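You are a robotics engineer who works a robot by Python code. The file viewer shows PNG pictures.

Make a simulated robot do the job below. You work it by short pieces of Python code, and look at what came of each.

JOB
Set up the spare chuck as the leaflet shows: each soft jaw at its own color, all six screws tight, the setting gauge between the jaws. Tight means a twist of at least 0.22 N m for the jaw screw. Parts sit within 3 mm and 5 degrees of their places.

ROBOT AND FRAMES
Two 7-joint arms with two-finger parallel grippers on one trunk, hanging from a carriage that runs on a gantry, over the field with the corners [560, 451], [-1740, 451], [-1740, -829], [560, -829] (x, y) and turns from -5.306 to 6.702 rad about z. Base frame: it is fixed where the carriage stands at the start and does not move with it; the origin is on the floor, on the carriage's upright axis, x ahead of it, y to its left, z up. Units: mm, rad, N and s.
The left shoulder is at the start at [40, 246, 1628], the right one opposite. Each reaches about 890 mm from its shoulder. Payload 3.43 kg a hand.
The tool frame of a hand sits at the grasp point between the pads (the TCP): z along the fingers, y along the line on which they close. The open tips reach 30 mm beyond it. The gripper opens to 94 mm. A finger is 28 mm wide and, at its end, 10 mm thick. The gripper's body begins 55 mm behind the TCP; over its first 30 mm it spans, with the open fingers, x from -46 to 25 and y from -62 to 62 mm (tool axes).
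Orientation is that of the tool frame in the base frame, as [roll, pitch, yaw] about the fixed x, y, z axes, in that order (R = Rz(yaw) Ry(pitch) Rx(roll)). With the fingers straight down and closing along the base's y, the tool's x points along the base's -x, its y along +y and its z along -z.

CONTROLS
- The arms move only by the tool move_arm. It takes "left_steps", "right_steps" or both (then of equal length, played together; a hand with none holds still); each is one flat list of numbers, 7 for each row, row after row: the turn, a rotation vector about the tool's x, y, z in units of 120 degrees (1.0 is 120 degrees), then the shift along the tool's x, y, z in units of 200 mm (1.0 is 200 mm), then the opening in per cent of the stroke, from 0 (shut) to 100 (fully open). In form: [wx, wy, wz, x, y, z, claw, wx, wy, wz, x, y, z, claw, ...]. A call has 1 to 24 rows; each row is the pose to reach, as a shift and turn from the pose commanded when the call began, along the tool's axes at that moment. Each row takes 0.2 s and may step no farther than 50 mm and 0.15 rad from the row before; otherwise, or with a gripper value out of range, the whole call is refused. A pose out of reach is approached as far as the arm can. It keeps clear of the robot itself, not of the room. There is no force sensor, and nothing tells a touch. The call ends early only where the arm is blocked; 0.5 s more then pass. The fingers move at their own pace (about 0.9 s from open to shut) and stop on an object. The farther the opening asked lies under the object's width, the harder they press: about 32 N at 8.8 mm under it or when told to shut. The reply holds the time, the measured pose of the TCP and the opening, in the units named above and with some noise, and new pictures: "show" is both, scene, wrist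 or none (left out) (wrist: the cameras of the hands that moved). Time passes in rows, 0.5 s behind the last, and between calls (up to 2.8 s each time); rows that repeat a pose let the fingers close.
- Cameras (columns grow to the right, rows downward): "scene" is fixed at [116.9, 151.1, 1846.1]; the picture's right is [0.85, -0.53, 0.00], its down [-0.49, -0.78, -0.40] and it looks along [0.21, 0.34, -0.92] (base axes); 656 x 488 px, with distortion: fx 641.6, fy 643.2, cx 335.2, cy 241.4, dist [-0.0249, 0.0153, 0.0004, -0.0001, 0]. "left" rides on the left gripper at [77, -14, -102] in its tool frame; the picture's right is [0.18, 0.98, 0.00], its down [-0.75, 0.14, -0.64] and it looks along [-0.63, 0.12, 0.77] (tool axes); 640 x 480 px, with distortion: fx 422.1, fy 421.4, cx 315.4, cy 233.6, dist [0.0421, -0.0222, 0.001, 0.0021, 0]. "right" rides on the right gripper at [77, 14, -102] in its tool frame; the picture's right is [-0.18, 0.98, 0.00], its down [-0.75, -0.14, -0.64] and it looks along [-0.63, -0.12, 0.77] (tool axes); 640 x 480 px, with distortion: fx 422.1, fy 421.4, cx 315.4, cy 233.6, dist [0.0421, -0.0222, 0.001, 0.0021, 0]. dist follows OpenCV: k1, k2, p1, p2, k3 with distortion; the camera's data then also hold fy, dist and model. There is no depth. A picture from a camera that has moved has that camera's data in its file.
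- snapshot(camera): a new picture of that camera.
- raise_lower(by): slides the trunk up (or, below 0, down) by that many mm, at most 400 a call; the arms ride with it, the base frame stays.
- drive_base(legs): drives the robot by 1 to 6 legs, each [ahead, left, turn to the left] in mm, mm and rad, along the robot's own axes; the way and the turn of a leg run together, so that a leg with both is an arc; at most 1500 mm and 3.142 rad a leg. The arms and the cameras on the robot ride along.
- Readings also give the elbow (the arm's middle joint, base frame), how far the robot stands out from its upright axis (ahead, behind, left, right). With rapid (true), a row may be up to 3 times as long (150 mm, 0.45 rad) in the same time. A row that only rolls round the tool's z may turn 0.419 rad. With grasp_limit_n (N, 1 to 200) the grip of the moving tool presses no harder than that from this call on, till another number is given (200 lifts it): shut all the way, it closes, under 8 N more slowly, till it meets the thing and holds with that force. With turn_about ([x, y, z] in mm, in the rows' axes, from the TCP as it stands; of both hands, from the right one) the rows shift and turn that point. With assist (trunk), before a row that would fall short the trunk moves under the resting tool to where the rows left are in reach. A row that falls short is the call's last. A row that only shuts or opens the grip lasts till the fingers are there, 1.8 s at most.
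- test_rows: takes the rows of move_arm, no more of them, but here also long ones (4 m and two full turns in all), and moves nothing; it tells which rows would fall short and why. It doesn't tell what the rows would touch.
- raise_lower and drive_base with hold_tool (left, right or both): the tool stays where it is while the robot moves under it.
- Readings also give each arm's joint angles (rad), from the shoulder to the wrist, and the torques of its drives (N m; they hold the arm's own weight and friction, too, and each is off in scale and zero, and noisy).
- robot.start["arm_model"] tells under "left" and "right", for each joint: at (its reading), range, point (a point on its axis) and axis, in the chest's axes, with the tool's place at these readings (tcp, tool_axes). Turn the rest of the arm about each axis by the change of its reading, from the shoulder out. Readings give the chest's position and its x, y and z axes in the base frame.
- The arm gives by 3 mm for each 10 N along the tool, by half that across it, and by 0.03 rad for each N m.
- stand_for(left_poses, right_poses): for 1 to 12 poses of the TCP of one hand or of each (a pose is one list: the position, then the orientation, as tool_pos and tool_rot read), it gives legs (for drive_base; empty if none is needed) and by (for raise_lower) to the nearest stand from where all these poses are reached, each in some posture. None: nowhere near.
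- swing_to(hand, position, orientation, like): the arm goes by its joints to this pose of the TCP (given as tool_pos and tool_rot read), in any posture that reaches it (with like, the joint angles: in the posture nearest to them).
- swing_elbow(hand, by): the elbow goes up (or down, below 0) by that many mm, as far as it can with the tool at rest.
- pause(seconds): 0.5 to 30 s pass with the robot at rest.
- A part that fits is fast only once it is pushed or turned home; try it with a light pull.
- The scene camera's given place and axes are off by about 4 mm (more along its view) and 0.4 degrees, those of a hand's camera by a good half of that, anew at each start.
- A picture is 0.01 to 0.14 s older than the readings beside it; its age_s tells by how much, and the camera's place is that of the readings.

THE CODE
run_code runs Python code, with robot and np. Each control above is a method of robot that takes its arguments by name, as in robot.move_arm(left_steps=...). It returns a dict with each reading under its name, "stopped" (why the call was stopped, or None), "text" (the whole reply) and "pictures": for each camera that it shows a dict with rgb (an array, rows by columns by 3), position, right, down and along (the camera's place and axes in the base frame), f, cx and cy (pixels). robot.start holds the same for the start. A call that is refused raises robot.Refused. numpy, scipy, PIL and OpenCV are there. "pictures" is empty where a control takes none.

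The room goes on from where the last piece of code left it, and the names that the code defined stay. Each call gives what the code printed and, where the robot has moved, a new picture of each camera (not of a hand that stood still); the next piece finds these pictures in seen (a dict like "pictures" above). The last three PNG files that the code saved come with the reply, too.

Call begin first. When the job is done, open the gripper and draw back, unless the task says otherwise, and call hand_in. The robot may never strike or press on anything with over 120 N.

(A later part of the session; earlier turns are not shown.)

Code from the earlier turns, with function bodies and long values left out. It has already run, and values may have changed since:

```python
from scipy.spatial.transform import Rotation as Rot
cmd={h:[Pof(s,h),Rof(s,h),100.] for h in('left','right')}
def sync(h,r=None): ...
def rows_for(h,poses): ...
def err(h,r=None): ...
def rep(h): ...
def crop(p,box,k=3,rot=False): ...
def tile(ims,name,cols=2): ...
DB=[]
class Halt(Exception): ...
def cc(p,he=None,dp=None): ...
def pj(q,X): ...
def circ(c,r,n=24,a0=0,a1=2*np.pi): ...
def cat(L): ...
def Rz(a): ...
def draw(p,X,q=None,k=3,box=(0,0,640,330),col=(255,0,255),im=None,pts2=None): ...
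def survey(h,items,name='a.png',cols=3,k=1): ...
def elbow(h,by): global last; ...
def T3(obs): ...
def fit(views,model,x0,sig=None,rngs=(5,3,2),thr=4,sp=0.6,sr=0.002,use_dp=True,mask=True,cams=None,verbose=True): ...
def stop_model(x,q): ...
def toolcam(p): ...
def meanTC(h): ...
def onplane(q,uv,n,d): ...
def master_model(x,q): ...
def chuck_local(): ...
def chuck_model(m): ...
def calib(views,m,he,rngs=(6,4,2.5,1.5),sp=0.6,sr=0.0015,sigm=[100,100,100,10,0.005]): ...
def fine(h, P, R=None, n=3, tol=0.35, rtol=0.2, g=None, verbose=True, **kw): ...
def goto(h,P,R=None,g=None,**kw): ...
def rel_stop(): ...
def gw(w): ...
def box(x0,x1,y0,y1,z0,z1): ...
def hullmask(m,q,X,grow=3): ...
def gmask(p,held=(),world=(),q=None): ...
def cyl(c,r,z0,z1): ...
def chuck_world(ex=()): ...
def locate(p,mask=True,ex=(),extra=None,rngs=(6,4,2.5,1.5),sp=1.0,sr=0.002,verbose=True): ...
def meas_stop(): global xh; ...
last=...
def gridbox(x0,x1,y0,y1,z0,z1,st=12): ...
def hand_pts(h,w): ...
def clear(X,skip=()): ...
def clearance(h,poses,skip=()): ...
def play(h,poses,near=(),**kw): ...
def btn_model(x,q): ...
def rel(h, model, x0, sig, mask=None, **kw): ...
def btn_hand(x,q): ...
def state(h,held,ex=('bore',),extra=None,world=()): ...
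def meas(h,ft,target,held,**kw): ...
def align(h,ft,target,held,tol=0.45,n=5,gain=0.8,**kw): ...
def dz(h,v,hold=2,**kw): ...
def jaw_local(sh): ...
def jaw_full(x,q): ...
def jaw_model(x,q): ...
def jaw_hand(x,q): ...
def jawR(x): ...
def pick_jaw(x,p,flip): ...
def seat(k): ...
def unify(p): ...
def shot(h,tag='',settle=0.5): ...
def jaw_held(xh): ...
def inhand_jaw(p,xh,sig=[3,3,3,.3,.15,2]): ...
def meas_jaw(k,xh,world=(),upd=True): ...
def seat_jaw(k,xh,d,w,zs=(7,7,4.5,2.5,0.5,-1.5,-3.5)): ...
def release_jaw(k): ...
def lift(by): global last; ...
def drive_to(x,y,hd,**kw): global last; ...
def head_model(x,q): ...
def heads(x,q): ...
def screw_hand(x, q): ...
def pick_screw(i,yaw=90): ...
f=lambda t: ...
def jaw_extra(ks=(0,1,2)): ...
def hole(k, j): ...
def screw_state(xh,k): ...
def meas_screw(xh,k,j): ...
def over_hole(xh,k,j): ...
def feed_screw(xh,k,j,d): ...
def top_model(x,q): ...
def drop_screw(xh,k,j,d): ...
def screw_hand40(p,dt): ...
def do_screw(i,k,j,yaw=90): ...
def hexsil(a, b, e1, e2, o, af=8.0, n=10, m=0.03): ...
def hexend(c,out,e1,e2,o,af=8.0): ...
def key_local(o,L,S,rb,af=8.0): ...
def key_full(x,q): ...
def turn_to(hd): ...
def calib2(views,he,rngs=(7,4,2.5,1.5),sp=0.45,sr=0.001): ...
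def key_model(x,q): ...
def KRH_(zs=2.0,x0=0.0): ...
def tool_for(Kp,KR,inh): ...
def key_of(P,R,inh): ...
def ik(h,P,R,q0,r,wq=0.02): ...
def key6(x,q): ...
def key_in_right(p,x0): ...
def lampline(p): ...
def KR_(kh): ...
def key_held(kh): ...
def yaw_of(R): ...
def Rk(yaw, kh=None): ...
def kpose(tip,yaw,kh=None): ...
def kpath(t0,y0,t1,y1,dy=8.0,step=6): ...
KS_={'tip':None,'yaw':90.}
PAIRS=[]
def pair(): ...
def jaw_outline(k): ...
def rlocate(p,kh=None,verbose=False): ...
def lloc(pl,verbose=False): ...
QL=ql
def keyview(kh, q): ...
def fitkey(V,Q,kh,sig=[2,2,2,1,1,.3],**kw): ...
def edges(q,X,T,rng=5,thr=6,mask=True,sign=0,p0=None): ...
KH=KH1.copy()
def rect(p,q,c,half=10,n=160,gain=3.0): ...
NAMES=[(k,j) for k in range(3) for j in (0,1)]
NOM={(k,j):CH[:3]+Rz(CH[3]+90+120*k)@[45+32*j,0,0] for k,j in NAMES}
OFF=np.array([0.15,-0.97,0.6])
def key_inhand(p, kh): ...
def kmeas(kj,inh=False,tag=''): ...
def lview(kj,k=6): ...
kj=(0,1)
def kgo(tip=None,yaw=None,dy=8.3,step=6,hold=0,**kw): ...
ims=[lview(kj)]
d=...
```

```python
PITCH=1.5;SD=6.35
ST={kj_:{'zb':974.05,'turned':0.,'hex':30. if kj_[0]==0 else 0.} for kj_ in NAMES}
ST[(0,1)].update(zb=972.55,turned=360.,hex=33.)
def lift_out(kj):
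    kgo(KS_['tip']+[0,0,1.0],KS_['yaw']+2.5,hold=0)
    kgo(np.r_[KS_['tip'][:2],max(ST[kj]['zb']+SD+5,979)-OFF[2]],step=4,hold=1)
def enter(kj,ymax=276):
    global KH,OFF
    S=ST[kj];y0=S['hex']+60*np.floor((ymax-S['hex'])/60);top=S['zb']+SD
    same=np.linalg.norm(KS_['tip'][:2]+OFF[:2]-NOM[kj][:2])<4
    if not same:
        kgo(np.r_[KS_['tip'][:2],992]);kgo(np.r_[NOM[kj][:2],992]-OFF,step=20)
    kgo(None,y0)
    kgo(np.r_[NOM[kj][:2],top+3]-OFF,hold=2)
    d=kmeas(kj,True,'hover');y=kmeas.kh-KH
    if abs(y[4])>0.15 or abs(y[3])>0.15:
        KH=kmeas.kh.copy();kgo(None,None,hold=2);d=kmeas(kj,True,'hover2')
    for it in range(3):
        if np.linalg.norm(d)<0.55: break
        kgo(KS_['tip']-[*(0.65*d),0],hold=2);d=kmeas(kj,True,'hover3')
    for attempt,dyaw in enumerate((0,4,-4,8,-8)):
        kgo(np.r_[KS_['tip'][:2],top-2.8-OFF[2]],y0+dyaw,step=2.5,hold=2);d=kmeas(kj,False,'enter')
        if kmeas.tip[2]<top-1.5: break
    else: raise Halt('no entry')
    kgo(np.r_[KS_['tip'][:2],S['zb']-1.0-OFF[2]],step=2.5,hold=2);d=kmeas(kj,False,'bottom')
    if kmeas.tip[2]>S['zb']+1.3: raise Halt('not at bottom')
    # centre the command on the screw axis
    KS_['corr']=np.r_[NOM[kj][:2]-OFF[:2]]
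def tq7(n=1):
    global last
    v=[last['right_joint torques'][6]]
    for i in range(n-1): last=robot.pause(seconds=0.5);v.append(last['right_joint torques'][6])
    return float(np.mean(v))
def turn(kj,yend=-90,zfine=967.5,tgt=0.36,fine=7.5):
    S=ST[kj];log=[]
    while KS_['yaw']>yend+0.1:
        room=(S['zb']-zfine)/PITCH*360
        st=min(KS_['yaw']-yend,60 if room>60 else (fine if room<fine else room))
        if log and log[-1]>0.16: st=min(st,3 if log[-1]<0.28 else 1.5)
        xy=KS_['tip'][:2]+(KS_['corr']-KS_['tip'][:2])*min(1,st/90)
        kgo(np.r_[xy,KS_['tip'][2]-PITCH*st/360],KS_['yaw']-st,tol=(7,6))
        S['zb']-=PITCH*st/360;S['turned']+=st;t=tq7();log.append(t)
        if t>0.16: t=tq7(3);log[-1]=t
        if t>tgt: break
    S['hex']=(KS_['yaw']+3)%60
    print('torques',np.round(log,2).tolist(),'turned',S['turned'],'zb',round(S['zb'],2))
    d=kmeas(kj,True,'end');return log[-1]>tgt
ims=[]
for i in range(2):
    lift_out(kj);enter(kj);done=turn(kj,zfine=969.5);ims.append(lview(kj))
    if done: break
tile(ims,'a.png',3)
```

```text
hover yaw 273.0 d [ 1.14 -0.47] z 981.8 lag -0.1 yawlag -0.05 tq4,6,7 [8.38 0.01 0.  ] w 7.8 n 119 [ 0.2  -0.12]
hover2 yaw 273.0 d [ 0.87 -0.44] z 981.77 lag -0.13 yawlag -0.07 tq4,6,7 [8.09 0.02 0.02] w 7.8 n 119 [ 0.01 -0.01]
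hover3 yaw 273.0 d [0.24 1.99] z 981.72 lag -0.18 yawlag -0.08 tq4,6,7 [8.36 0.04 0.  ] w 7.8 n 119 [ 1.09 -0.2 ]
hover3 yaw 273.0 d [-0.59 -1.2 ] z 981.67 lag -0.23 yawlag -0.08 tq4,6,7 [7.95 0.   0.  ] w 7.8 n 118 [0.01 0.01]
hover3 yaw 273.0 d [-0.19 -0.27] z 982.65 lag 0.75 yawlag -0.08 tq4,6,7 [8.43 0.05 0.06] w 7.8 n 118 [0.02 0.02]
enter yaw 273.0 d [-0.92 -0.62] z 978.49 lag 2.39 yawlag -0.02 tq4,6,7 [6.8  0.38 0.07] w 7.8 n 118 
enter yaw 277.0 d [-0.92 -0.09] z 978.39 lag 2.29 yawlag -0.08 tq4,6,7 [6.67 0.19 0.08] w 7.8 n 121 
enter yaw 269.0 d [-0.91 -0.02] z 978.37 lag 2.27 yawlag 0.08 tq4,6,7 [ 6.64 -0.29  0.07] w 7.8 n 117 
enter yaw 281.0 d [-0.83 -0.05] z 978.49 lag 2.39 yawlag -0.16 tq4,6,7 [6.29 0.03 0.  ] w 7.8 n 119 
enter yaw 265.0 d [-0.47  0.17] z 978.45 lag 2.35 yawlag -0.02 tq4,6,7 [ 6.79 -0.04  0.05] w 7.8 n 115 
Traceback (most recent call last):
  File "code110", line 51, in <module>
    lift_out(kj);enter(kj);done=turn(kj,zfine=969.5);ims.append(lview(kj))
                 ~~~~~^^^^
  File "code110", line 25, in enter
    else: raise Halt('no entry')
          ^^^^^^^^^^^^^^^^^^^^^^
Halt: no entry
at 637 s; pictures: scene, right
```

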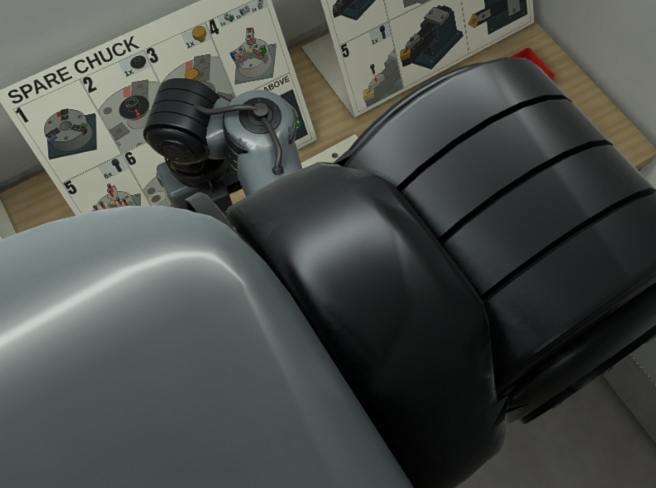

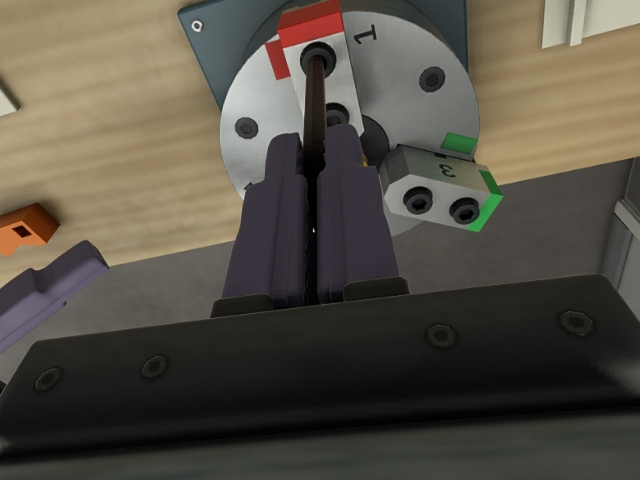

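```python
def wiggle(c,z,y0,r=1.0,a=3.0,n=10):
    ps=[]
    for i in range(n):
        t=2*np.pi*i/n*1.0;ps.append((*kpose([c[0]+r*np.cos(t),c[1]+r*np.sin(t),z],y0+a*np.sin(2.5*t)),0.))
    ps+=[(*kpose([c[0],c[1],z],y0),0.)]*2
    if abs(KS_['yaw']-y0)>4: kgo(None,y0)
    play('right',ps,verbose=False);KS_['tip']=np.array([c[0],c[1],z]);KS_['yaw']=y0
def enter(kj,ymax=276,resume=False):
    S=ST[kj];y0=S['hex']+60*np.floor((ymax-S['hex'])/60);top=S['zb']+SD;c=NOM[kj][:2]-OFF[:2]
    if not resume:
        same=np.linalg.norm(KS_['tip'][:2]+OFF[:2]-NOM[kj][:2])<4
        if not same:
            kgo(np.r_[KS_['tip'][:2],992]);kgo(np.r_[c,992],step=20)
        kgo(None,y0)
        kgo(np.r_[c,top+1.8-OFF[2]],hold=2)
        d=kmeas(kj,False,'hover')
        if np.linalg.norm(d)>0.5: c=c-0.5*d
        kgo(np.r_[c,top-2.4-OFF[2]],step=2.1,hold=2);d=kmeas(kj,False,'enter')
    for attempt,(r,dyaw) in enumerate(((0.8,0),(1.3,0),(0.8,-5),(0.8,5),(1.6,0),(1.0,-11),(1.0,11))):
        if kmeas.tip[2]<top-1.4: break
        wiggle(NOM[kj][:2]-OFF[:2],top-2.2-OFF[2],y0+dyaw,r);d=kmeas(kj,False,'wiggle')
    if kmeas.tip[2]>=top-1.4: raise Halt('no entry')
    KS_['corr']=NOM[kj][:2]-OFF[:2]
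    kgo(np.r_[KS_['corr'],S['zb']-0.9-OFF[2]],step=2.5,hold=2);d=kmeas(kj,False,'bottom')
    if kmeas.tip[2]>S['zb']+1.3: raise Halt('not at bottom')
enter(kj,resume=True)
done=turn(kj,zfine=969.5);ims=[lview(kj)]
if not done:
    lift_out(kj);enter(kj);done=turn(kj,zfine=969.5);ims.append(lview(kj))
tile(ims,'a.png',3)
```

```text
wiggle yaw 273.0 d [0.5  0.11] z 976.33 lag -0.37 yawlag 0.39 tq4,6,7 [ 8.11 -0.23  0.07] w 7.8 n 118 
bottom yaw 273.0 d [0.38 0.15] z 972.38 lag 0.73 yawlag 0.2 tq4,6,7 [ 7.99  0.1  -0.02] w 7.8 n 121 
torques [0.06, -0.03, 0.01, 0.04, 0.02, 0.03, 0.02] turned 723.0 zb 971.04
end yaw -90.0 d [ 0.11 -0.82] z 971.0 lag 0.86 yawlag 0.88 tq4,6,7 [7.06 0.04 0.02] w 7.8 n 112 [-0.59  0.31]
hover yaw 273.0 d [ 0.31 -0.49] z 979.12 lag -0.07 yawlag 0.07 tq4,6,7 [ 8.34 -0.02  0.02] w 7.8 n 119 
enter yaw 273.0 d [0.09 0.02] z 975.17 lag 0.18 yawlag -0.01 tq4,6,7 [ 8.21 -0.21  0.02] w 7.8 n 121 
bottom yaw 273.0 d [ 0.04 -0.1 ] z 971.34 lag 1.2 yawlag -0.0 tq4,6,7 [ 7.81 -0.19 -0.06] w 7.8 n 119 
torques [0.02, 0.06, -0.03, 0.04, -0.03, -0.01, 0.02] turned 1086.0 zb 969.52
end yaw -90.0 d [ 0.02 -0.88] z 969.59 lag 0.96 yawlag 0.75 tq4,6,7 [6.87 0.24 0.02] w 7.8 n 113 [-0.49  0.51]
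at 679 s; pictures: scene, right, a.png
```

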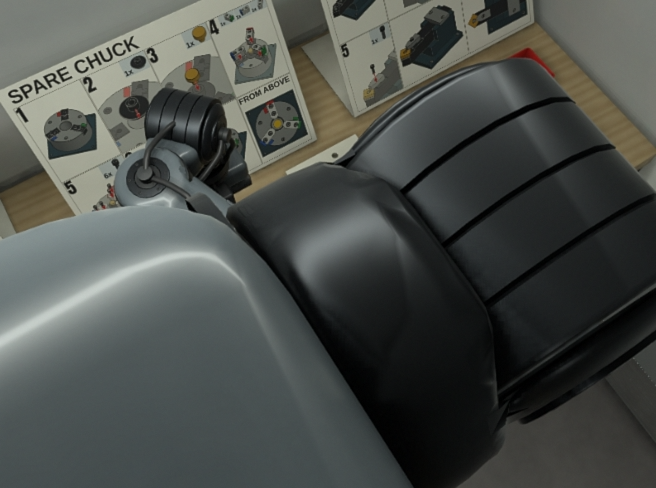

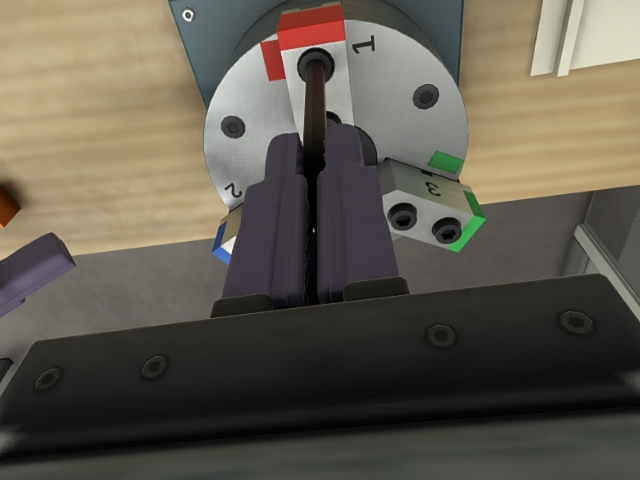

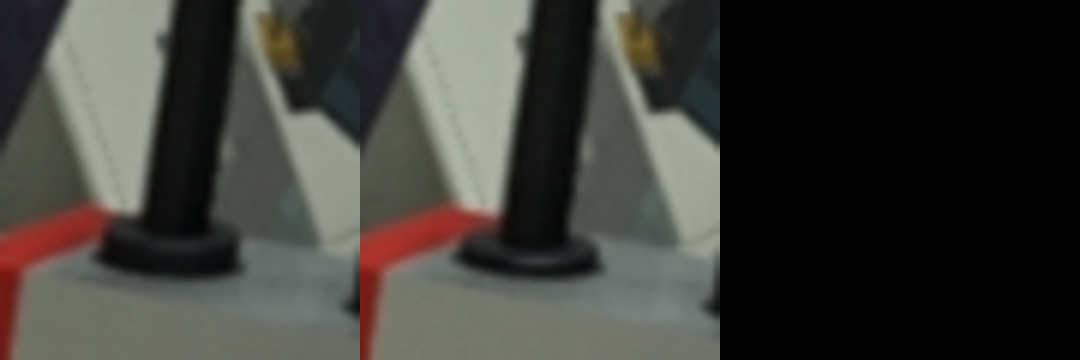

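```python
ims=[]
for i in range(2):
    lift_out(kj);enter(kj);done=turn(kj,zfine=969.6);ims.append(lview(kj))
    if done: break
tile(ims,'a.png',3);print(done)
```

```text
hover yaw 273.0 d [ 0.17 -0.96] z 978.17 lag 0.49 yawlag -0.09 tq4,6,7 [ 8.79 -0.04 -0.04] w 7.8 n 119 
enter yaw 273.0 d [ 1.4  -0.06] z 975.43 lag 1.96 yawlag -0.17 tq4,6,7 [ 6.93  0.33 -0.01] w 7.8 n 119 
wiggle yaw 273.0 d [ 0.34 -0.42] z 974.19 lag 0.52 yawlag 0.38 tq4,6,7 [ 8.2  -0.26 -0.02] w 7.8 n 118 
bottom yaw 273.0 d [ 0.34 -0.35] z 969.33 lag 0.71 yawlag 0.06 tq4,6,7 [ 7.3  -0.1  -0.05] w 7.8 n 119 
torques [0.03, -0.03, 0.01, 0.04, 0.03, -0.02, -0.05, 0.01, 0.05, 0.05, 0.08, 0.1, 0.08, 0.04, 0.08, -0.03, 0.0, -0.02, 0.06, 0.07, 0.04, 0.06, 0.02, 0.13, 0.06, -0.12, 0.14, 0.01, 0.03, -0.05, 0.01, 0.0, 0.01, 0.04, 0.0, 0.01, 0.05, 0.05, 0.04, -0.04, 0.05, 0.03, 0.02, 0.01, 0.05, 0.1, 0.07, 0.15, 0.11] turned 1449.0 zb 968.01
end yaw -90.0 d [-0.28 -0.46] z 969.12 lag 2.01 yawlag 0.2 tq4,6,7 [8.26 0.09 0.06] w 7.8 n 118 [0.02 0.07]
hover yaw 273.0 d [-0.01 -0.44] z 977.77 lag 1.61 yawlag -0.23 tq4,6,7 [ 8.27 -0.02 -0.01] w 7.8 n 121 
enter yaw 273.0 d [-0.22 -1.24] z 973.92 lag 1.96 yawlag -0.23 tq4,6,7 [ 8.57 -0.02 -0.03] w 7.8 n 119 
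wiggle yaw 273.0 d [ 0.04 -0.96] z 973.93 lag 1.77 yawlag 0.29 tq4,6,7 [8.64 0.14 0.05] w 7.8 n 119 
wiggle yaw 273.0 d [ 1.02 -1.49] z 974.1 lag 1.93 yawlag 0.23 tq4,6,7 [8.82 0.12 0.02] w 7.8 n 119 
wiggle yaw 268.0 d [ 1.02 -1.11] z 974.11 lag 1.95 yawlag 0.53 tq4,6,7 [8.76 0.13 0.  ] w 7.8 n 115 
wiggle yaw 278.0 d [ 0.31 -0.94] z 974.28 lag 2.12 yawlag 0.03 tq4,6,7 [ 8.36  0.1  -0.01] w 7.8 n 120 
wiggle yaw 273.0 d [ 1.12 -1.1 ] z 973.92 lag 1.76 yawlag 0.25 tq4,6,7 [8.48 0.13 0.  ] w 7.8 n 116 
wiggle yaw 262.0 d [ 0.28 -0.79] z 974.14 lag 1.98 yawlag 0.19 tq4,6,7 [8.78 0.12 0.07] w 7.8 n 115 
wiggle yaw 284.0 d [ 0.6  -0.76] z 974.02 lag 1.86 yawlag 0.28 tq4,6,7 [8.71 0.11 0.  ] w 7.8 n 118 
Traceback (most recent call last):
  File "code112", line 4, in <module>
    lift_out(kj);enter(kj);done=turn(kj,zfine=969.6);ims.append(lview(kj))
                 ~~~~~^^^^
  File "code111", line 23, in enter
    if kmeas.tip[2]>=top-1.4: raise Halt('no entry')
                              ^^^^^^^^^^^^^^^^^^^^^^
Halt: no entry
at 762 s; pictures: scene, right
```

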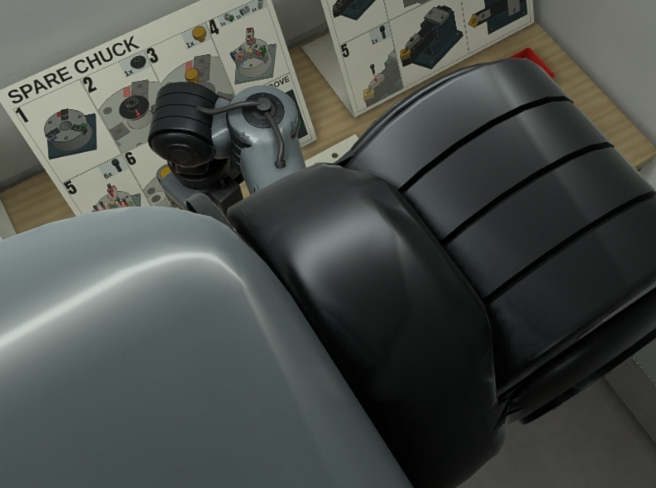

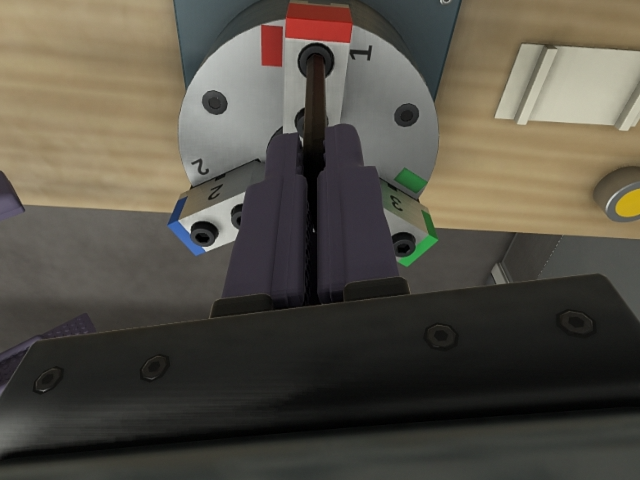

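```python
def _play(h,poses,verbose=True,tol=(7,3.0),check=True,**kw):
    global last
    for i in range(0,len(poses),24):
        ch=poses[i:i+24];rows=[round(x,3) for x in rows_for(h,ch)]
        if check:
            t=robot.test_rows(**{h+'_steps':rows})['text']
            if 'every row is in reach' not in t: raise Halt('reach: '+t)
        r=robot.move_arm(**{h+'_steps':rows},**kw); last=r
        P0,R0,_=cmd[h];l=np.array(rows[-7:])
        cmd[h]=[P0+R0@l[3:6]*200,R0@Rot.from_rotvec(l[:3]*np.radians(120)).as_matrix(),ch[-1][2]]
        extra=[l for l in r['text'].split('\n') if l.split(':')[0] not in r]
        if extra: print('NOTE',extra)
        e=err(h)
        if r['stopped'] or np.linalg.norm(e[0])>tol[0] or np.linalg.norm(e[1])>tol[1]:
            rep(h)
            if r['stopped']: sync(h)
            raise Halt('stopped %s / large error'%r['stopped'])
    if verbose: rep(h)
    return r
def offset_now(): return kmeas.tip-KS_['tip']
kgo(KS_['tip']+[0,0,4],273,hold=2);offs=[]
for v in ([0,0,1.5],[0,0,-1.5],[0,0,1.5],[0,0,-1.5]):
    kgo(KS_['tip']+v,hold=2);kmeas(kj,True);offs.append(offset_now())
OFF=np.mean(offs,0);print(OFF,np.std(offs,0))
lview(kj,10).save('a.png')
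```

```text
yaw 273.0 d [0.11 0.18] z 978.81 lag 1.15 yawlag 0.1 tq4,6,7 [ 8.68  0.07 -0.01] w 7.8 n 118 [0.59 0.03]
 yaw 273.0 d [0.65 0.13] z 977.69 lag 1.53 yawlag 0.11 tq4,6,7 [8.78 0.04 0.  ] w 7.8 n 119 [0.58 0.01]
 yaw 273.0 d [0.08 0.11] z 979.58 lag 1.91 yawlag 0.11 tq4,6,7 [8.11 0.   0.02] w 7.8 n 118 [0.59 0.02]
 yaw 273.0 d [0.68 0.04] z 977.45 lag 1.29 yawlag 0.09 tq4,6,7 [8.51 0.04 0.01] w 7.8 n 119 [0.57 0.02]
[ 0.53 -0.86  2.07] [0.29 0.05 0.29]
at 766 s; pictures: scene, right, a.png
```

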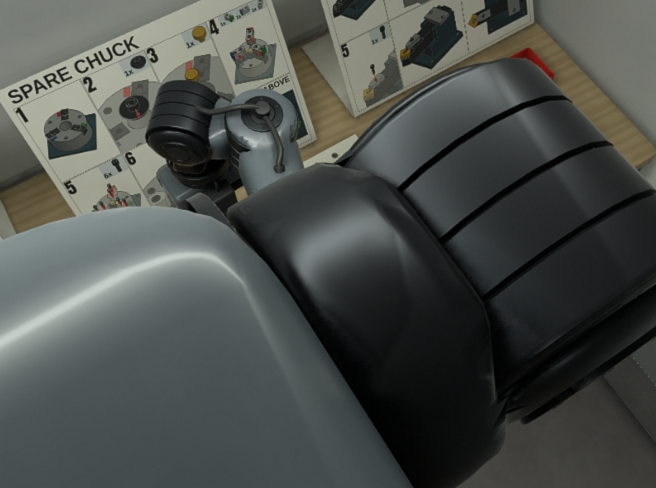

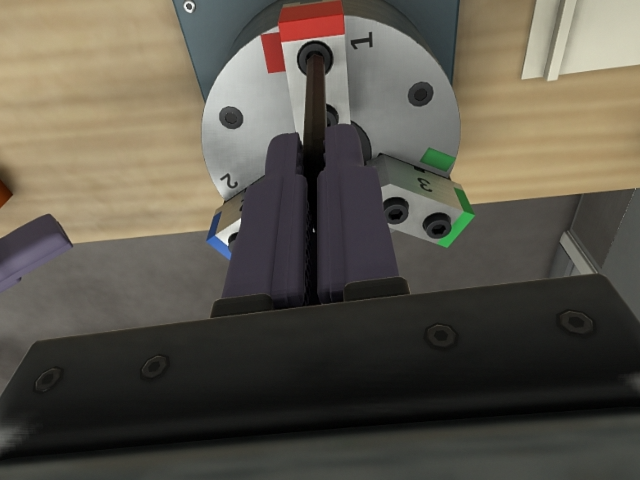

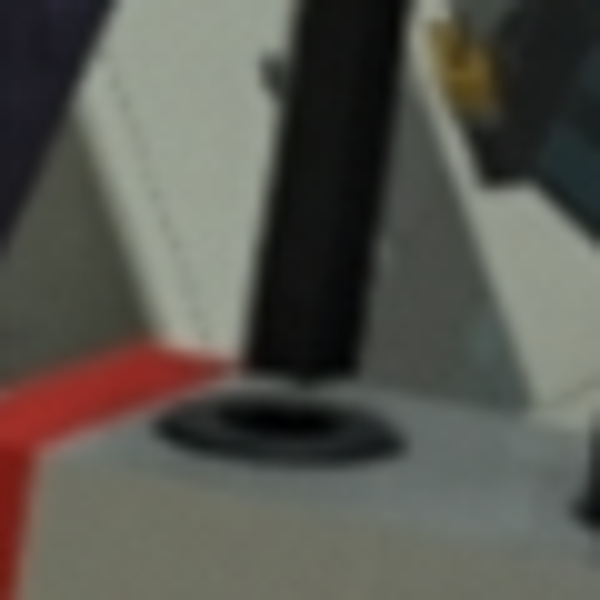

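```python
def key_side(pr,pl,kh):
    ql=dict(QL);ql['T']=(pr['Pt'],pr['Rt']);qr=toolcam(pr);qr['T']=(np.zeros(3),np.eye(3));qr['noend']=True
    def mk(y):
        k=kh.copy();k[4]+=y[0];k[0]+=np.radians(y[0])*97;k[3]+=y[1];k[1]-=np.radians(y[1])*97;return k
    def model(y,q):
        X,T=keyview(mk(y),q);X,T=X[:-6],T[:-6]
        if not q.get('noend'): X=X+[0,y[2],0]
        return X,T
    y=fit([pl,pr],model,[0,0,0],sig=[2,1,.1],cams=[ql,qr],rngs=(3,2,1.5),verbose=False,thr=8);return mk(y),y
pr=kmeas.p;print(key_side(pr,lview.p,KH))
for a,b in PAIRS[:4]: print(round(yaw_of(a['R'])),key_side(a,b,KH)[1])
q2=lloc(lview.p,True)
print(pj(q2,np.r_[NOM[kj][:2],975]),pj(QL,np.r_[NOM[kj][:2],975]))
```

```text
(array([  7.48,   0.05, 115.32,  -0.07,   0.72,   0.  ]), array([0.2 , 0.12, 0.01]))
90 [-0.17  0.2  -0.01]
-180 [ 0.26  0.03 -0.06]
-110 [-0.07  0.06  0.11]
-60 [-0.39  0.18 -0.16]
left n 132 0.19 [-0.1  -0.16 -0.13] [ 1.02 -0.28 -1.21]
[[426.26 138.58]] [[426.43 138.66]]
at 766 s; pictures: none, as the robot has not moved
```

```python
OFF=np.array([0.5,-1.6,2.05])
def enter(kj,ymax=276):
    global OFF
    S=ST[kj];y0=S['hex']+60*np.floor((ymax-S['hex'])/60);top=S['zb']+SD;c=NOM[kj][:2]
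    same=np.linalg.norm(KS_['tip'][:2]+OFF[:2]-c)<4
    if not same:
        kgo(np.r_[KS_['tip'][:2],992-OFF[2]]);kgo(np.r_[c,992]-OFF,step=20)
    kgo(None,y0)
    for i,z in enumerate((3.6,1.8)):
        kgo(np.r_[c,top+z]-OFF,hold=2);kmeas(kj,False,'hover');OFF=OFF+(0.6 if not same else 0.45)*(offset_now()-OFF)
    kgo(np.r_[c,top-2.5]-OFF,step=2.2,hold=2);d=kmeas(kj,False,'enter')
    for attempt,(r,dyaw) in enumerate(((0.8,0),(1.3,0),(0.8,-5),(0.8,5),(1.6,0),(1.0,-11),(1.0,11))):
        if kmeas.tip[2]<top-1.4: break
        wiggle(c-OFF[:2],top-2.4-OFF[2],y0+dyaw,r);d=kmeas(kj,False,'wiggle')
    if kmeas.tip[2]>=top-1.4: raise Halt('no entry')
    KS_['corr']=c-OFF[:2]
    kgo(np.r_[c,S['zb']-0.8]-OFF,step=2.5,hold=2);d=kmeas(kj,False,'bottom')
    if kmeas.tip[2]>S['zb']+1.3: raise Halt('not at bottom')
enter(kj);done=turn(kj,zfine=969.6);lview(kj,10).save('a.png');print(done,OFF)
```

```text
hover yaw 273.0 d [-0.68 -0.45] z 978.54 lag 0.58 yawlag 0.13 tq4,6,7 [ 8.3   0.07 -0.01] w 7.8 n 120 
hover yaw 273.0 d [0.37 0.6 ] z 975.87 lag -0.29 yawlag 0.11 tq4,6,7 [8.31 0.12 0.03] w 7.8 n 118 
enter yaw 273.0 d [0.2  0.68] z 974.05 lag 2.18 yawlag 0.05 tq4,6,7 [ 6.88  0.18 -0.1 ] w 7.8 n 119 
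wiggle yaw 273.0 d [ 0.26 -0.49] z 972.41 lag 0.45 yawlag 0.05 tq4,6,7 [8.48 0.12 0.06] w 7.8 n 119 
bottom yaw 273.0 d [ 0.43 -0.42] z 967.93 lag 0.71 yawlag 0.07 tq4,6,7 [ 7.44 -0.08  0.06] w 7.8 n 119 
torques [0.21, 0.19, 0.21, 0.24, 0.28, 0.25, 0.26, 0.29, 0.21, 0.32, 0.31, 0.33, 0.38] turned 1485.0 zb 967.86
end yaw 237.0 d [-1.17 -0.48] z 968.09 lag 1.02 yawlag 0.14 tq4,6,7 [ 7.93 -0.06  0.36] w 7.8 n 85 [-0.47  0.12]
True [ 0.36 -1.53  2.18]
at 791 s; pictures: scene, right, a.png
```

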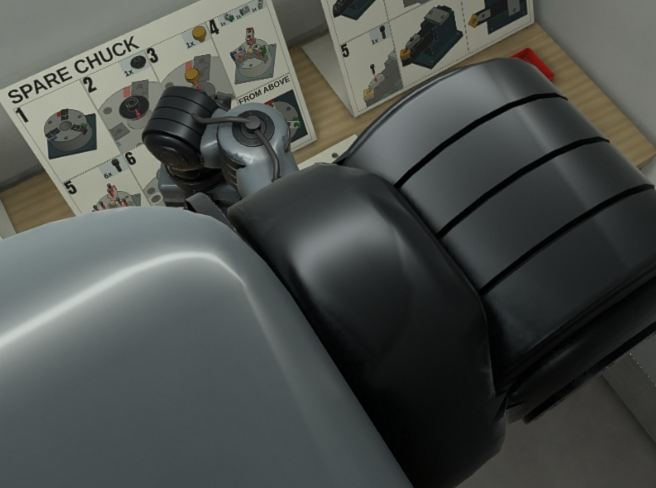

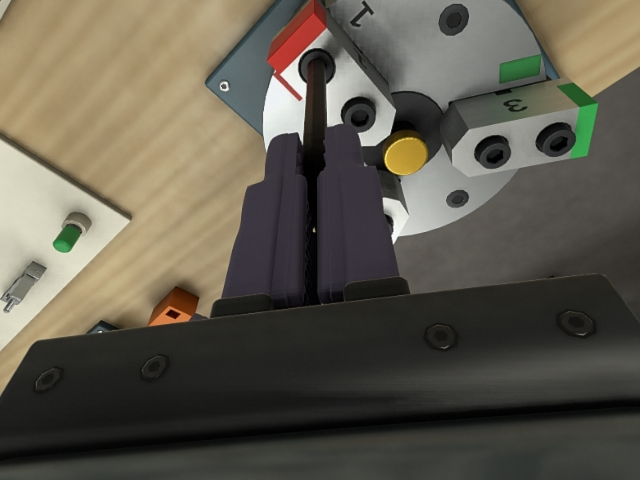

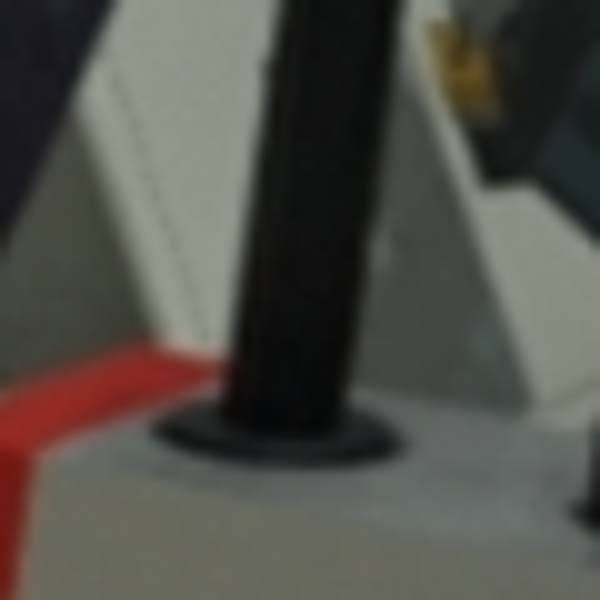

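```python
print('held torque',tq7(6))
lift_out(kj);print('free torque',tq7(6))
cand=[x for x in DB if x['h']=='right' and 'dp' in x and 14<x['w']<15 and abs(x['P'][1]-553)<3 and abs(x['P'][0]-180)<3]
p=cand[0];q=cc(p,None,p['dp']);H=hole(0,0)-[0,0.7,0]
x=fit([p],lambda x,q:circ([x[0],x[1],973],x[2],36),[H[0],H[1],9],cams=[q],mask=False,rngs=(2,1.5))
a=np.arctan2(*(q['position'][:2]-x[:2])[::-1])
ims=[]
for h in (8,9,10,11):
    u=pj(q,[x[0],x[1],973])[0].astype(int)
    ims.append(draw(p,circ([x[0],x[1],973-h],9,30,a+2.0,a+4.3)[0],q,7,(u[0]-32,u[1]-32,u[0]+32,u[1]+32)))
tile(ims,'a.png',4)
```

```text
held torque 0.335
free torque 0.016666666666666666
fit n 36 med 0.16 x [180.26 520.66   9.24]
at 798 s; pictures: scene, right, a.png
```

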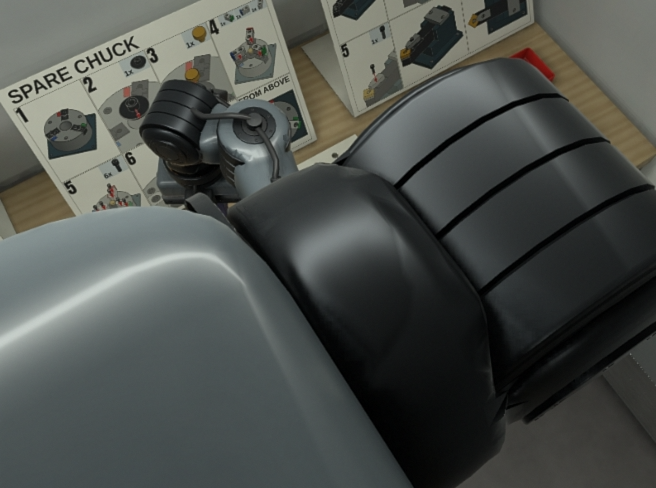

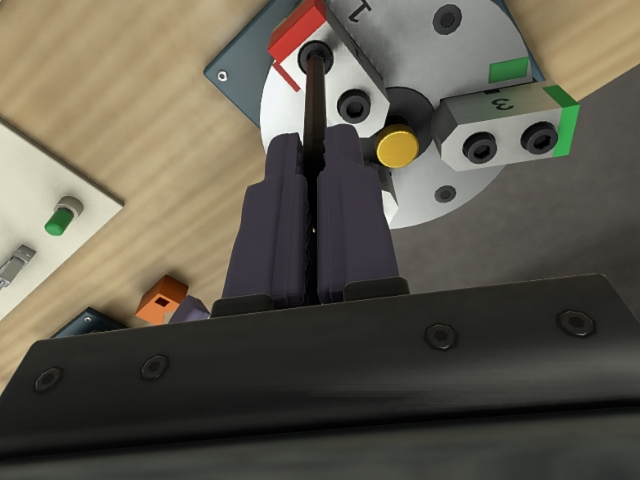

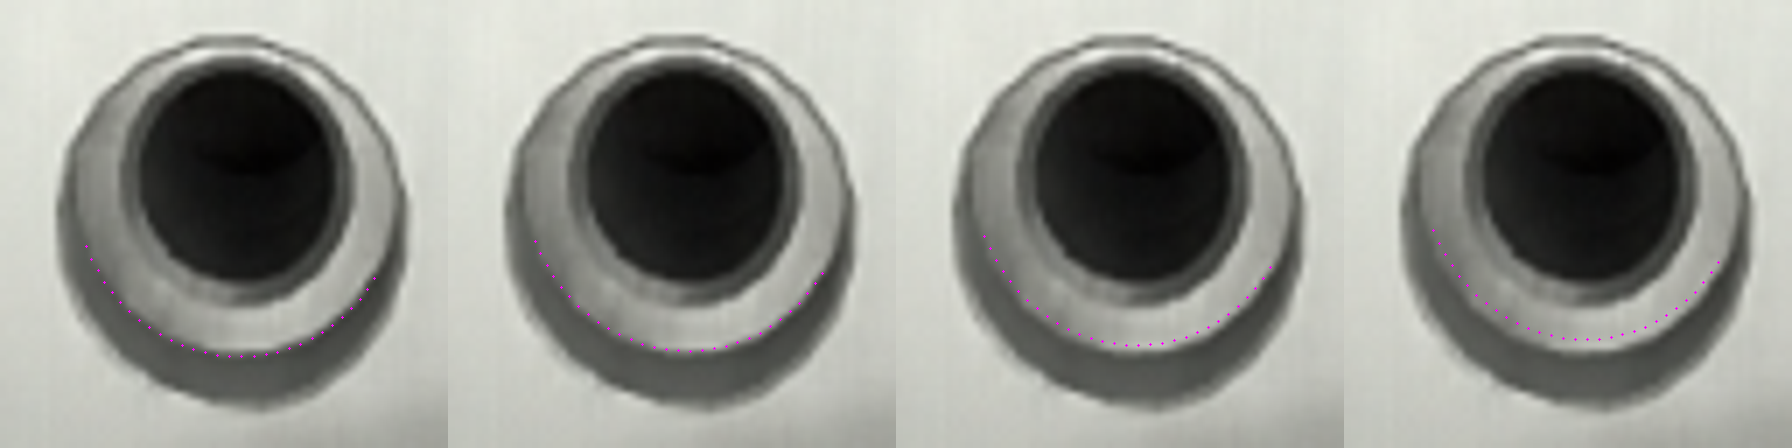

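```python
def turn(kj,yend=-90,zfine=968.55,tgt=0.385):
    S=ST[kj];log=[];done=False
    while KS_['yaw']>yend+0.1:
        room=(S['zb']-zfine)/PITCH*360
        st=min(KS_['yaw']-yend,np.clip(room,15,75))
        if log and log[-1]>0.15: st=min(st,np.clip((tgt-log[-1])/0.012,3,15))
        xy=KS_['tip'][:2]+(KS_['corr']-KS_['tip'][:2])*min(1,st/90)
        kgo(np.r_[xy,KS_['tip'][2]-PITCH*st/360],KS_['yaw']-st,tol=(7,6))
        S['zb']-=PITCH*st/360;S['turned']+=st;t=tq7()
        if t>0.15: t=tq7(3)
        if t>tgt-0.03: t=tq7(6)
        log.append(t)
        if t>tgt: done=True;S['tq']=t;break
    S['hex']=(KS_['yaw']+3)%60
    print('torques',np.round(log,2).tolist(),'turned',round(S['turned']),'zb',round(S['zb'],2))
    d=kmeas(kj,False,'end')
    if len(locate.X)>60 and abs(kmeas.tip[2]-S['zb'])>0.9: raise Halt('height off: %s'%(kmeas.tip[2]-S['zb']))
    return done
def drive_screw(kj,n=6,ymax=276,yend=-90):
    ims=[]
    try:
        for i in range(n):
            enter(kj,ymax);done=turn(kj,yend);ims.append(lview(kj,5));lift_out(kj)
            if done: print('DONE',kj,ST[kj],'free',round(tq7(4),3));return True
    finally:
        if ims: tile(ims,'a.png',6)
drive_screw((0,0))
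```

```text
hover yaw 270.0 d [ 0.32 -0.13] z 983.7 lag -0.3 yawlag -0.3 tq4,6,7 [8.64 0.01 0.01] w 7.8 n 94 
hover yaw 270.0 d [0.04 0.14] z 982.06 lag -0.14 yawlag -0.28 tq4,6,7 [ 8.62 -0.04  0.03] w 7.8 n 96 
enter yaw 270.0 d [0.2  0.01] z 978.74 lag 0.84 yawlag -0.31 tq4,6,7 [ 8.74  0.03 -0.01] w 7.8 n 97 
bottom yaw 270.0 d [0.1 0.1] z 974.08 lag 0.83 yawlag -0.3 tq4,6,7 [ 8.55 -0.01  0.01] w 7.8 n 95 
torques [0.04, 0.07, 0.01, 0.06, 0.02] turned 360 zb 972.55
end yaw -90.0 d [-0.01 -0.12] z 972.75 lag 1.0 yawlag 0.04 tq4,6,7 [ 7.71 -0.3   0.02] w 7.8 n 96 
hover yaw 273.0 d [-0.74 -0.42] z 983.27 lag 0.77 yawlag -0.25 tq4,6,7 [8.43 0.06 0.04] w 7.8 n 93 
hover yaw 273.0 d [-1.11 -0.41] z 979.99 lag -0.71 yawlag -0.25 tq4,6,7 [ 8.46 -0.01  0.  ] w 7.8 n 94 
enter yaw 273.0 d [ 0.26 -0.17] z 976.76 lag 0.36 yawlag -0.24 tq4,6,7 [8.59 0.   0.03] w 7.8 n 95 
bottom yaw 273.0 d [ 0.2  -0.03] z 972.68 lag 0.93 yawlag -0.28 tq4,6,7 [ 8.81 -0.07 -0.03] w 7.8 n 97 
torques [0.05, 0.01, 0.02, 0.06, -0.04] turned 723 zb 971.04
end yaw -90.0 d [ 0.21 -0.07] z 971.17 lag 0.94 yawlag -0.15 tq4,6,7 [ 8.11  0.04 -0.04] w 7.8 n 96 
hover yaw 273.0 d [0.67 0.13] z 980.95 lag -0.03 yawlag -0.18 tq4,6,7 [ 8.42  0.   -0.04] w 7.8 n 95 
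hover yaw 273.0 d [0.62 0.11] z 979.84 lag 0.66 yawlag -0.19 tq4,6,7 [ 8.43 -0.01 -0.05] w 7.8 n 96 
enter yaw 273.0 d [0.35 0.08] z 975.61 lag 0.72 yawlag -0.19 tq4,6,7 [ 8.49 -0.03 -0.04] w 7.8 n 95 
bottom yaw 273.0 d [ 0.22 -0.08] z 971.19 lag 0.96 yawlag -0.19 tq4,6,7 [8.34 0.1  0.  ] w 7.8 n 97 
torques [-0.05, -0.02, 0.04, 0.1, -0.04] turned 1086 zb 969.52
end yaw -90.0 d [ 0.04 -0.03] z 969.59 lag 0.87 yawlag -0.15 tq4,6,7 [ 8.17 -0.16 -0.04] w 7.8 n 97 
hover yaw 273.0 d [0.58 0.34] z 979.62 lag 0.15 yawlag 0.02 tq4,6,7 [ 8.04  0.02 -0.01] w 7.8 n 96 
hover yaw 273.0 d [0.64 0.39] z 977.89 lag 0.21 yawlag -0.02 tq4,6,7 [7.91 0.02 0.  ] w 7.8 n 95 
enter yaw 273.0 d [ 0.1  -0.26] z 973.15 lag -0.23 yawlag -0.01 tq4,6,7 [8.28 0.03 0.02] w 7.8 n 96 
bottom yaw 273.0 d [-0.03  0.07] z 969.63 lag 0.91 yawlag -0.04 tq4,6,7 [ 8.12  0.18 -0.02] w 7.8 n 97 
torques [0.09, -0.01, 0.01, -0.01, 0.03, -0.02, 0.02, -0.01, 0.03, 0.05, 0.03, 0.11, 0.13] turned 1449 zb 968.01
end yaw -90.0 d [-0.09 -0.21] z 968.16 lag 0.94 yawlag -0.08 tq4,6,7 [7.09 0.17 0.07] w 7.8 n 97 
hover yaw 273.0 d [-0.55 -0.36] z 978.19 lag 0.22 yawlag -0.11 tq4,6,7 [8.5  0.04 0.  ] w 7.8 n 95 
hover yaw 273.0 d [0.21 0.41] z 977.09 lag 0.93 yawlag -0.14 tq4,6,7 [8.58 0.06 0.02] w 7.8 n 96 
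enter yaw 273.0 d [-0.21 -0.38] z 971.46 lag -0.4 yawlag -0.2 tq4,6,7 [ 8.63  0.03 -0.05] w 7.8 n 97 
bottom yaw 273.0 d [-0.05 -0.22] z 968.2 lag 0.99 yawlag -0.14 tq4,6,7 [ 7.78  0.09 -0.02] w 7.8 n 97 
torques [0.18, 0.25, 0.35, 0.31, 0.26, 0.39] turned 1510 zb 967.76
end yaw 212.4 d [-0.69  0.57] z 968.14 lag 1.18 yawlag 0.69 tq4,6,7 [7.18 0.07 0.29] w 7.9 n 54 
DONE (0, 0) {'zb': np.float64(967.7598379629627), 'turned': np.float64(1509.638888888889), 'hex': np.float64(35.361111111111114), 'tq': 0.38833333333333336} free 0.043
at 933 s; pictures: scene, right, a.png
```

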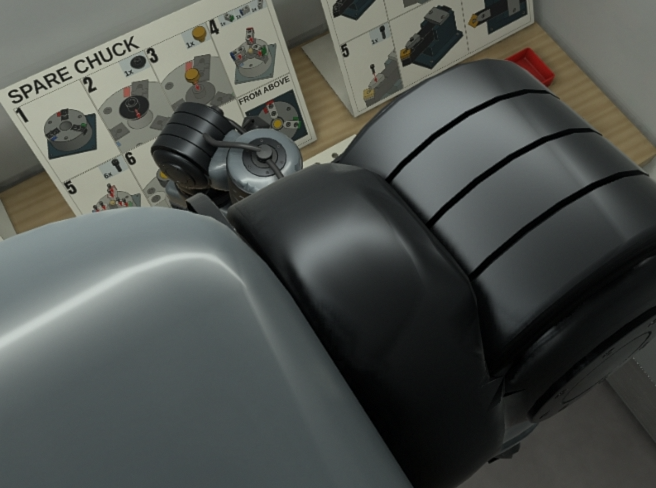

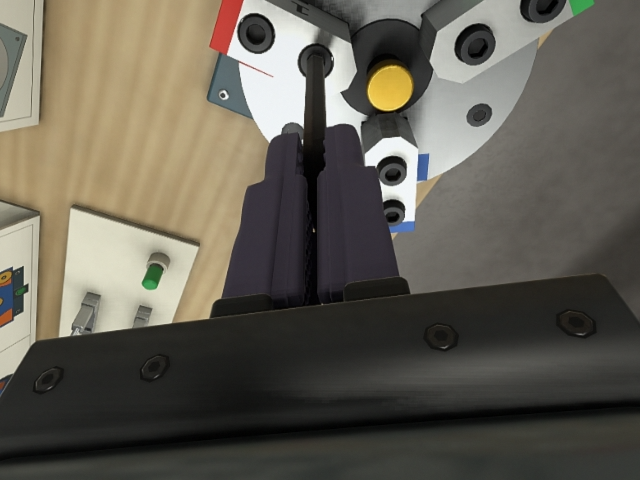

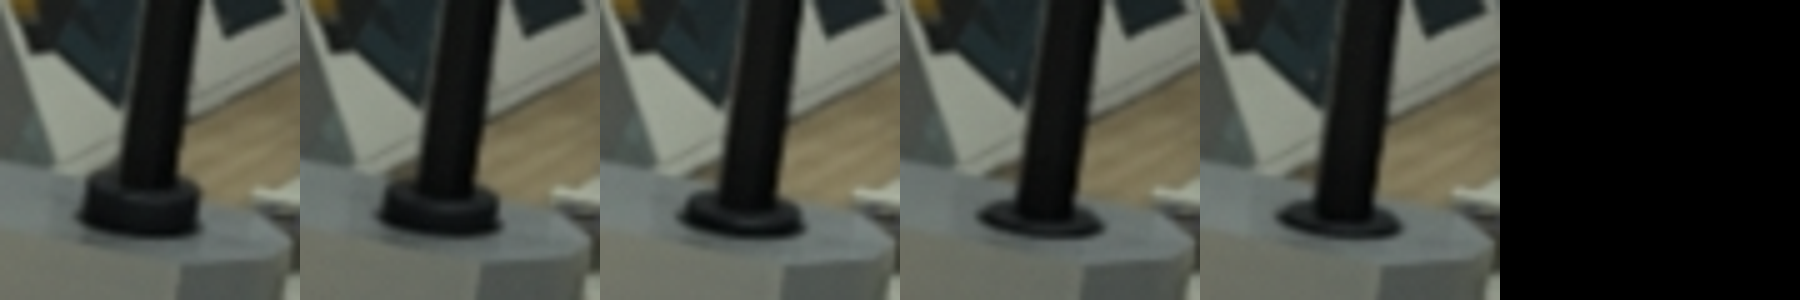

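```python
import inspect
r=drive_screw((2,0),n=1);print(r,ST[(2,0)],OFF)
print(last['right_joint angles'] if 'right_joint angles' in last else [k for k in last.keys()])
```

```text
hover yaw 240.0 d [ 0.71 -0.13] z 984.68 lag 0.68 yawlag -0.08 tq4,6,7 [9.17 0.02 0.01] w 7.8 n 47 
hover yaw 240.0 d [-0.38 -0.73] z 982.6 lag 0.4 yawlag -0.11 tq4,6,7 [8.99 0.03 0.02] w 7.8 n 47 
enter yaw 240.0 d [-0.45 -0.53] z 980.63 lag 2.73 yawlag -0.13 tq4,6,7 [ 6.27  0.39 -0.04] w 7.8 n 46 
wiggle yaw 240.0 d [ 0.26 -0.4 ] z 977.67 lag -0.33 yawlag -0.06 tq4,6,7 [8.57 0.06 0.03] w 7.8 n 47 
bottom yaw 240.0 d [0.32 0.07] z 974.95 lag 1.7 yawlag -0.18 tq4,6,7 [ 7.5   0.21 -0.02] w 7.8 n 46 
torques [0.0, 0.03, 0.02, 0.07, -0.05] turned 330 zb 972.68
end yaw -90.0 d [ 0.27 -0.3 ] z 972.89 lag 1.01 yawlag 0.61 tq4,6,7 [ 6.52 -0.15 -0.05] w 7.8 n 51 
None {'zb': np.float64(972.675), 'turned': np.float64(330.0), 'hex': np.float64(33.0)} [ 0.92 -1.95  3.55]
[-0.288, 0.222, -0.349, 1.957, 1.171, -1.689, 2.337]
at 955 s; pictures: scene, right, a.png
```

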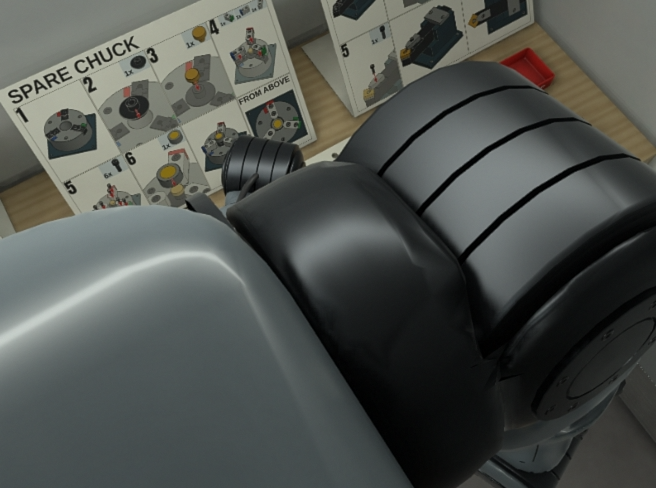

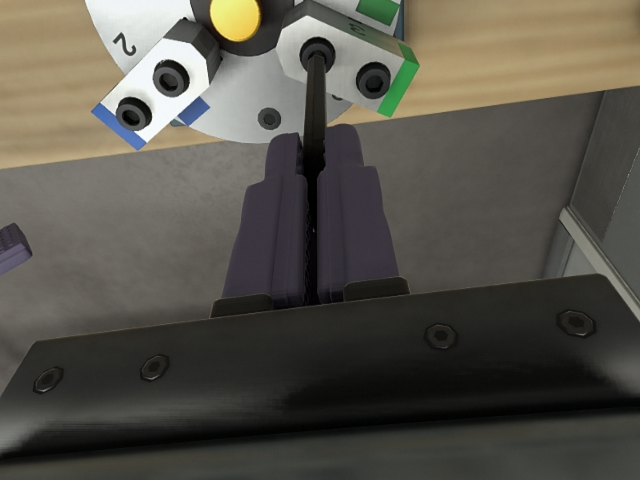

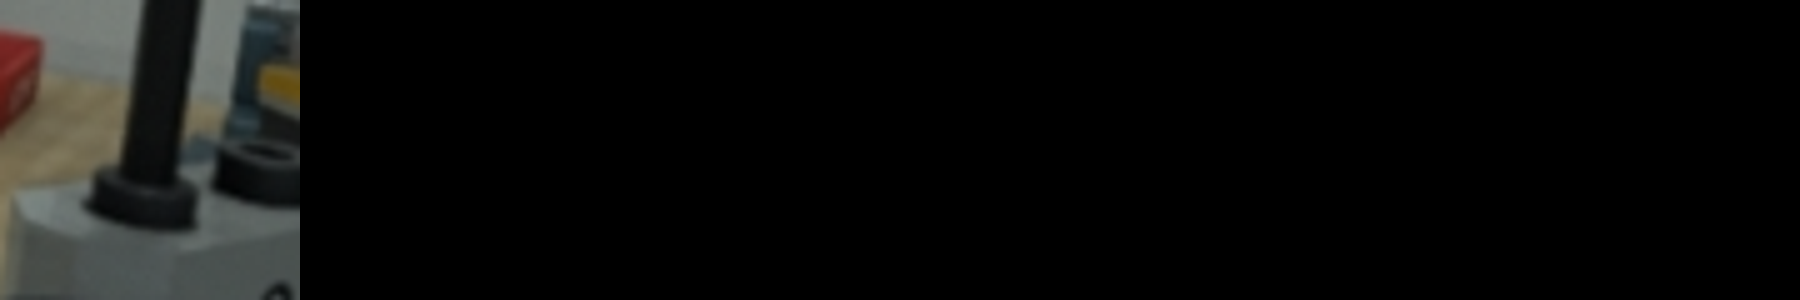

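```python
r=drive_screw((2,0),n=5);print(r,ST[(2,0)],OFF)
print(last['right_joint angles'])
```

```text
hover yaw 273.0 d [ 0.18 -0.55] z 981.67 lag -0.96 yawlag -0.14 tq4,6,7 [ 8.91  0.01 -0.01] w 7.8 n 59 
hover yaw 273.0 d [-0.43 -0.24] z 979.9 lag -0.93 yawlag -0.17 tq4,6,7 [ 8.97  0.03 -0.01] w 7.8 n 60 
enter yaw 273.0 d [-0.19 -0.35] z 975.53 lag -0.99 yawlag -0.17 tq4,6,7 [ 8.71  0.01 -0.06] w 7.8 n 56 
bottom yaw 273.0 d [-0.02 -0.1 ] z 972.7 lag 0.83 yawlag -0.14 tq4,6,7 [7.77 0.47 0.  ] w 7.8 n 57 
torques [0.0, 0.02, -0.01, -0.02, -0.03] turned 693 zb 971.16
end yaw -90.0 d [0.1  0.04] z 971.28 lag 0.92 yawlag -0.1 tq4,6,7 [ 8.36  0.18 -0.03] w 7.8 n 52 
hover yaw 273.0 d [-0.26  0.05] z 981.3 lag 0.19 yawlag -0.13 tq4,6,7 [8.54 0.05 0.  ] w 7.8 n 59 
hover yaw 273.0 d [-0.19 -0.02] z 979.14 lag -0.17 yawlag -0.14 tq4,6,7 [ 8.77 -0.01  0.01] w 7.8 n 60 
enter yaw 273.0 d [ 0.18 -0.29] z 975.14 lag 0.13 yawlag -0.14 tq4,6,7 [ 8.56 -0.08  0.03] w 7.8 n 55 
bottom yaw 273.0 d [ 0.19 -0.28] z 971.02 lag 0.66 yawlag -0.14 tq4,6,7 [7.68 0.06 0.02] w 7.8 n 57 
torques [-0.06, 0.05, -0.02, 0.02, 0.05] turned 1056 zb 969.65
end yaw -90.0 d [ 0.24 -0.14] z 969.55 lag 0.7 yawlag -0.33 tq4,6,7 [7.15 0.23 0.05] w 7.8 n 51 
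hover yaw 273.0 d [-0.58  0.53] z 979.64 lag 0.04 yawlag -0.22 tq4,6,7 [9.11 0.   0.05] w 7.8 n 60 
hover yaw 273.0 d [ 0.27 -0.04] z 977.6 lag -0.2 yawlag -0.24 tq4,6,7 [ 9.13 -0.04  0.02] w 7.8 n 58 
enter yaw 273.0 d [ 0.06 -0.06] z 973.41 lag -0.09 yawlag -0.27 tq4,6,7 [8.53 0.05 0.03] w 7.8 n 57 
bottom yaw 273.0 d [0.33 0.03] z 969.63 lag 0.78 yawlag -0.23 tq4,6,7 [ 7.31  0.08 -0.06] w 7.8 n 53 
torques [0.05, -0.02, -0.04, 0.07, 0.01, 0.06, 0.0, 0.04, 0.01, 0.06, 0.08] turned 1419 zb 968.14
end yaw -90.0 d [ 0.14 -0.09] z 968.08 lag 0.75 yawlag 0.24 tq4,6,7 [7.17 0.21 0.08] w 7.8 n 52 
hover yaw 273.0 d [-0.23 -0.43] z 977.24 lag -0.85 yawlag -0.07 tq4,6,7 [8.7  0.02 0.04] w 7.8 n 59 
hover yaw 273.0 d [0.52 0.3 ] z 976.23 lag -0.06 yawlag -0.09 tq4,6,7 [8.82 0.04 0.02] w 7.8 n 57 
enter yaw 273.0 d [ 0.03 -0.02] z 972.34 lag 0.35 yawlag -0.11 tq4,6,7 [9.1  0.16 0.  ] w 7.8 n 56 
bottom yaw 273.0 d [ 0.15 -0.06] z 968.18 lag 0.84 yawlag -0.1 tq4,6,7 [8.04 0.08 0.05] w 7.8 n 56 
torques [0.12, 0.13, 0.25, 0.32, 0.27, 0.3, 0.32, 0.33, 0.41] turned 1507 zb 967.77
end yaw 185.4 d [-1.07  0.51] z 967.96 lag 0.98 yawlag 0.04 tq4,6,7 [ 8.12 -0.28  0.37] w 7.9 n 65 
DONE (2, 0) {'zb': np.float64(967.7723379629626), 'turned': np.float64(1506.638888888889), 'hex': np.float64(8.361111111111114), 'tq': 0.41} free -0.013
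True {'zb': np.float64(967.7723379629626), 'turned': np.float64(1506.638888888889), 'hex': np.float64(8.361111111111114), 'tq': 0.41} [ 0.6  -2.13  2.23]
[-0.387, -0.096, 0.155, 2.002, -0.422, -1.613, -1.459]
at 1077 s; pictures: scene, right, a.png
```

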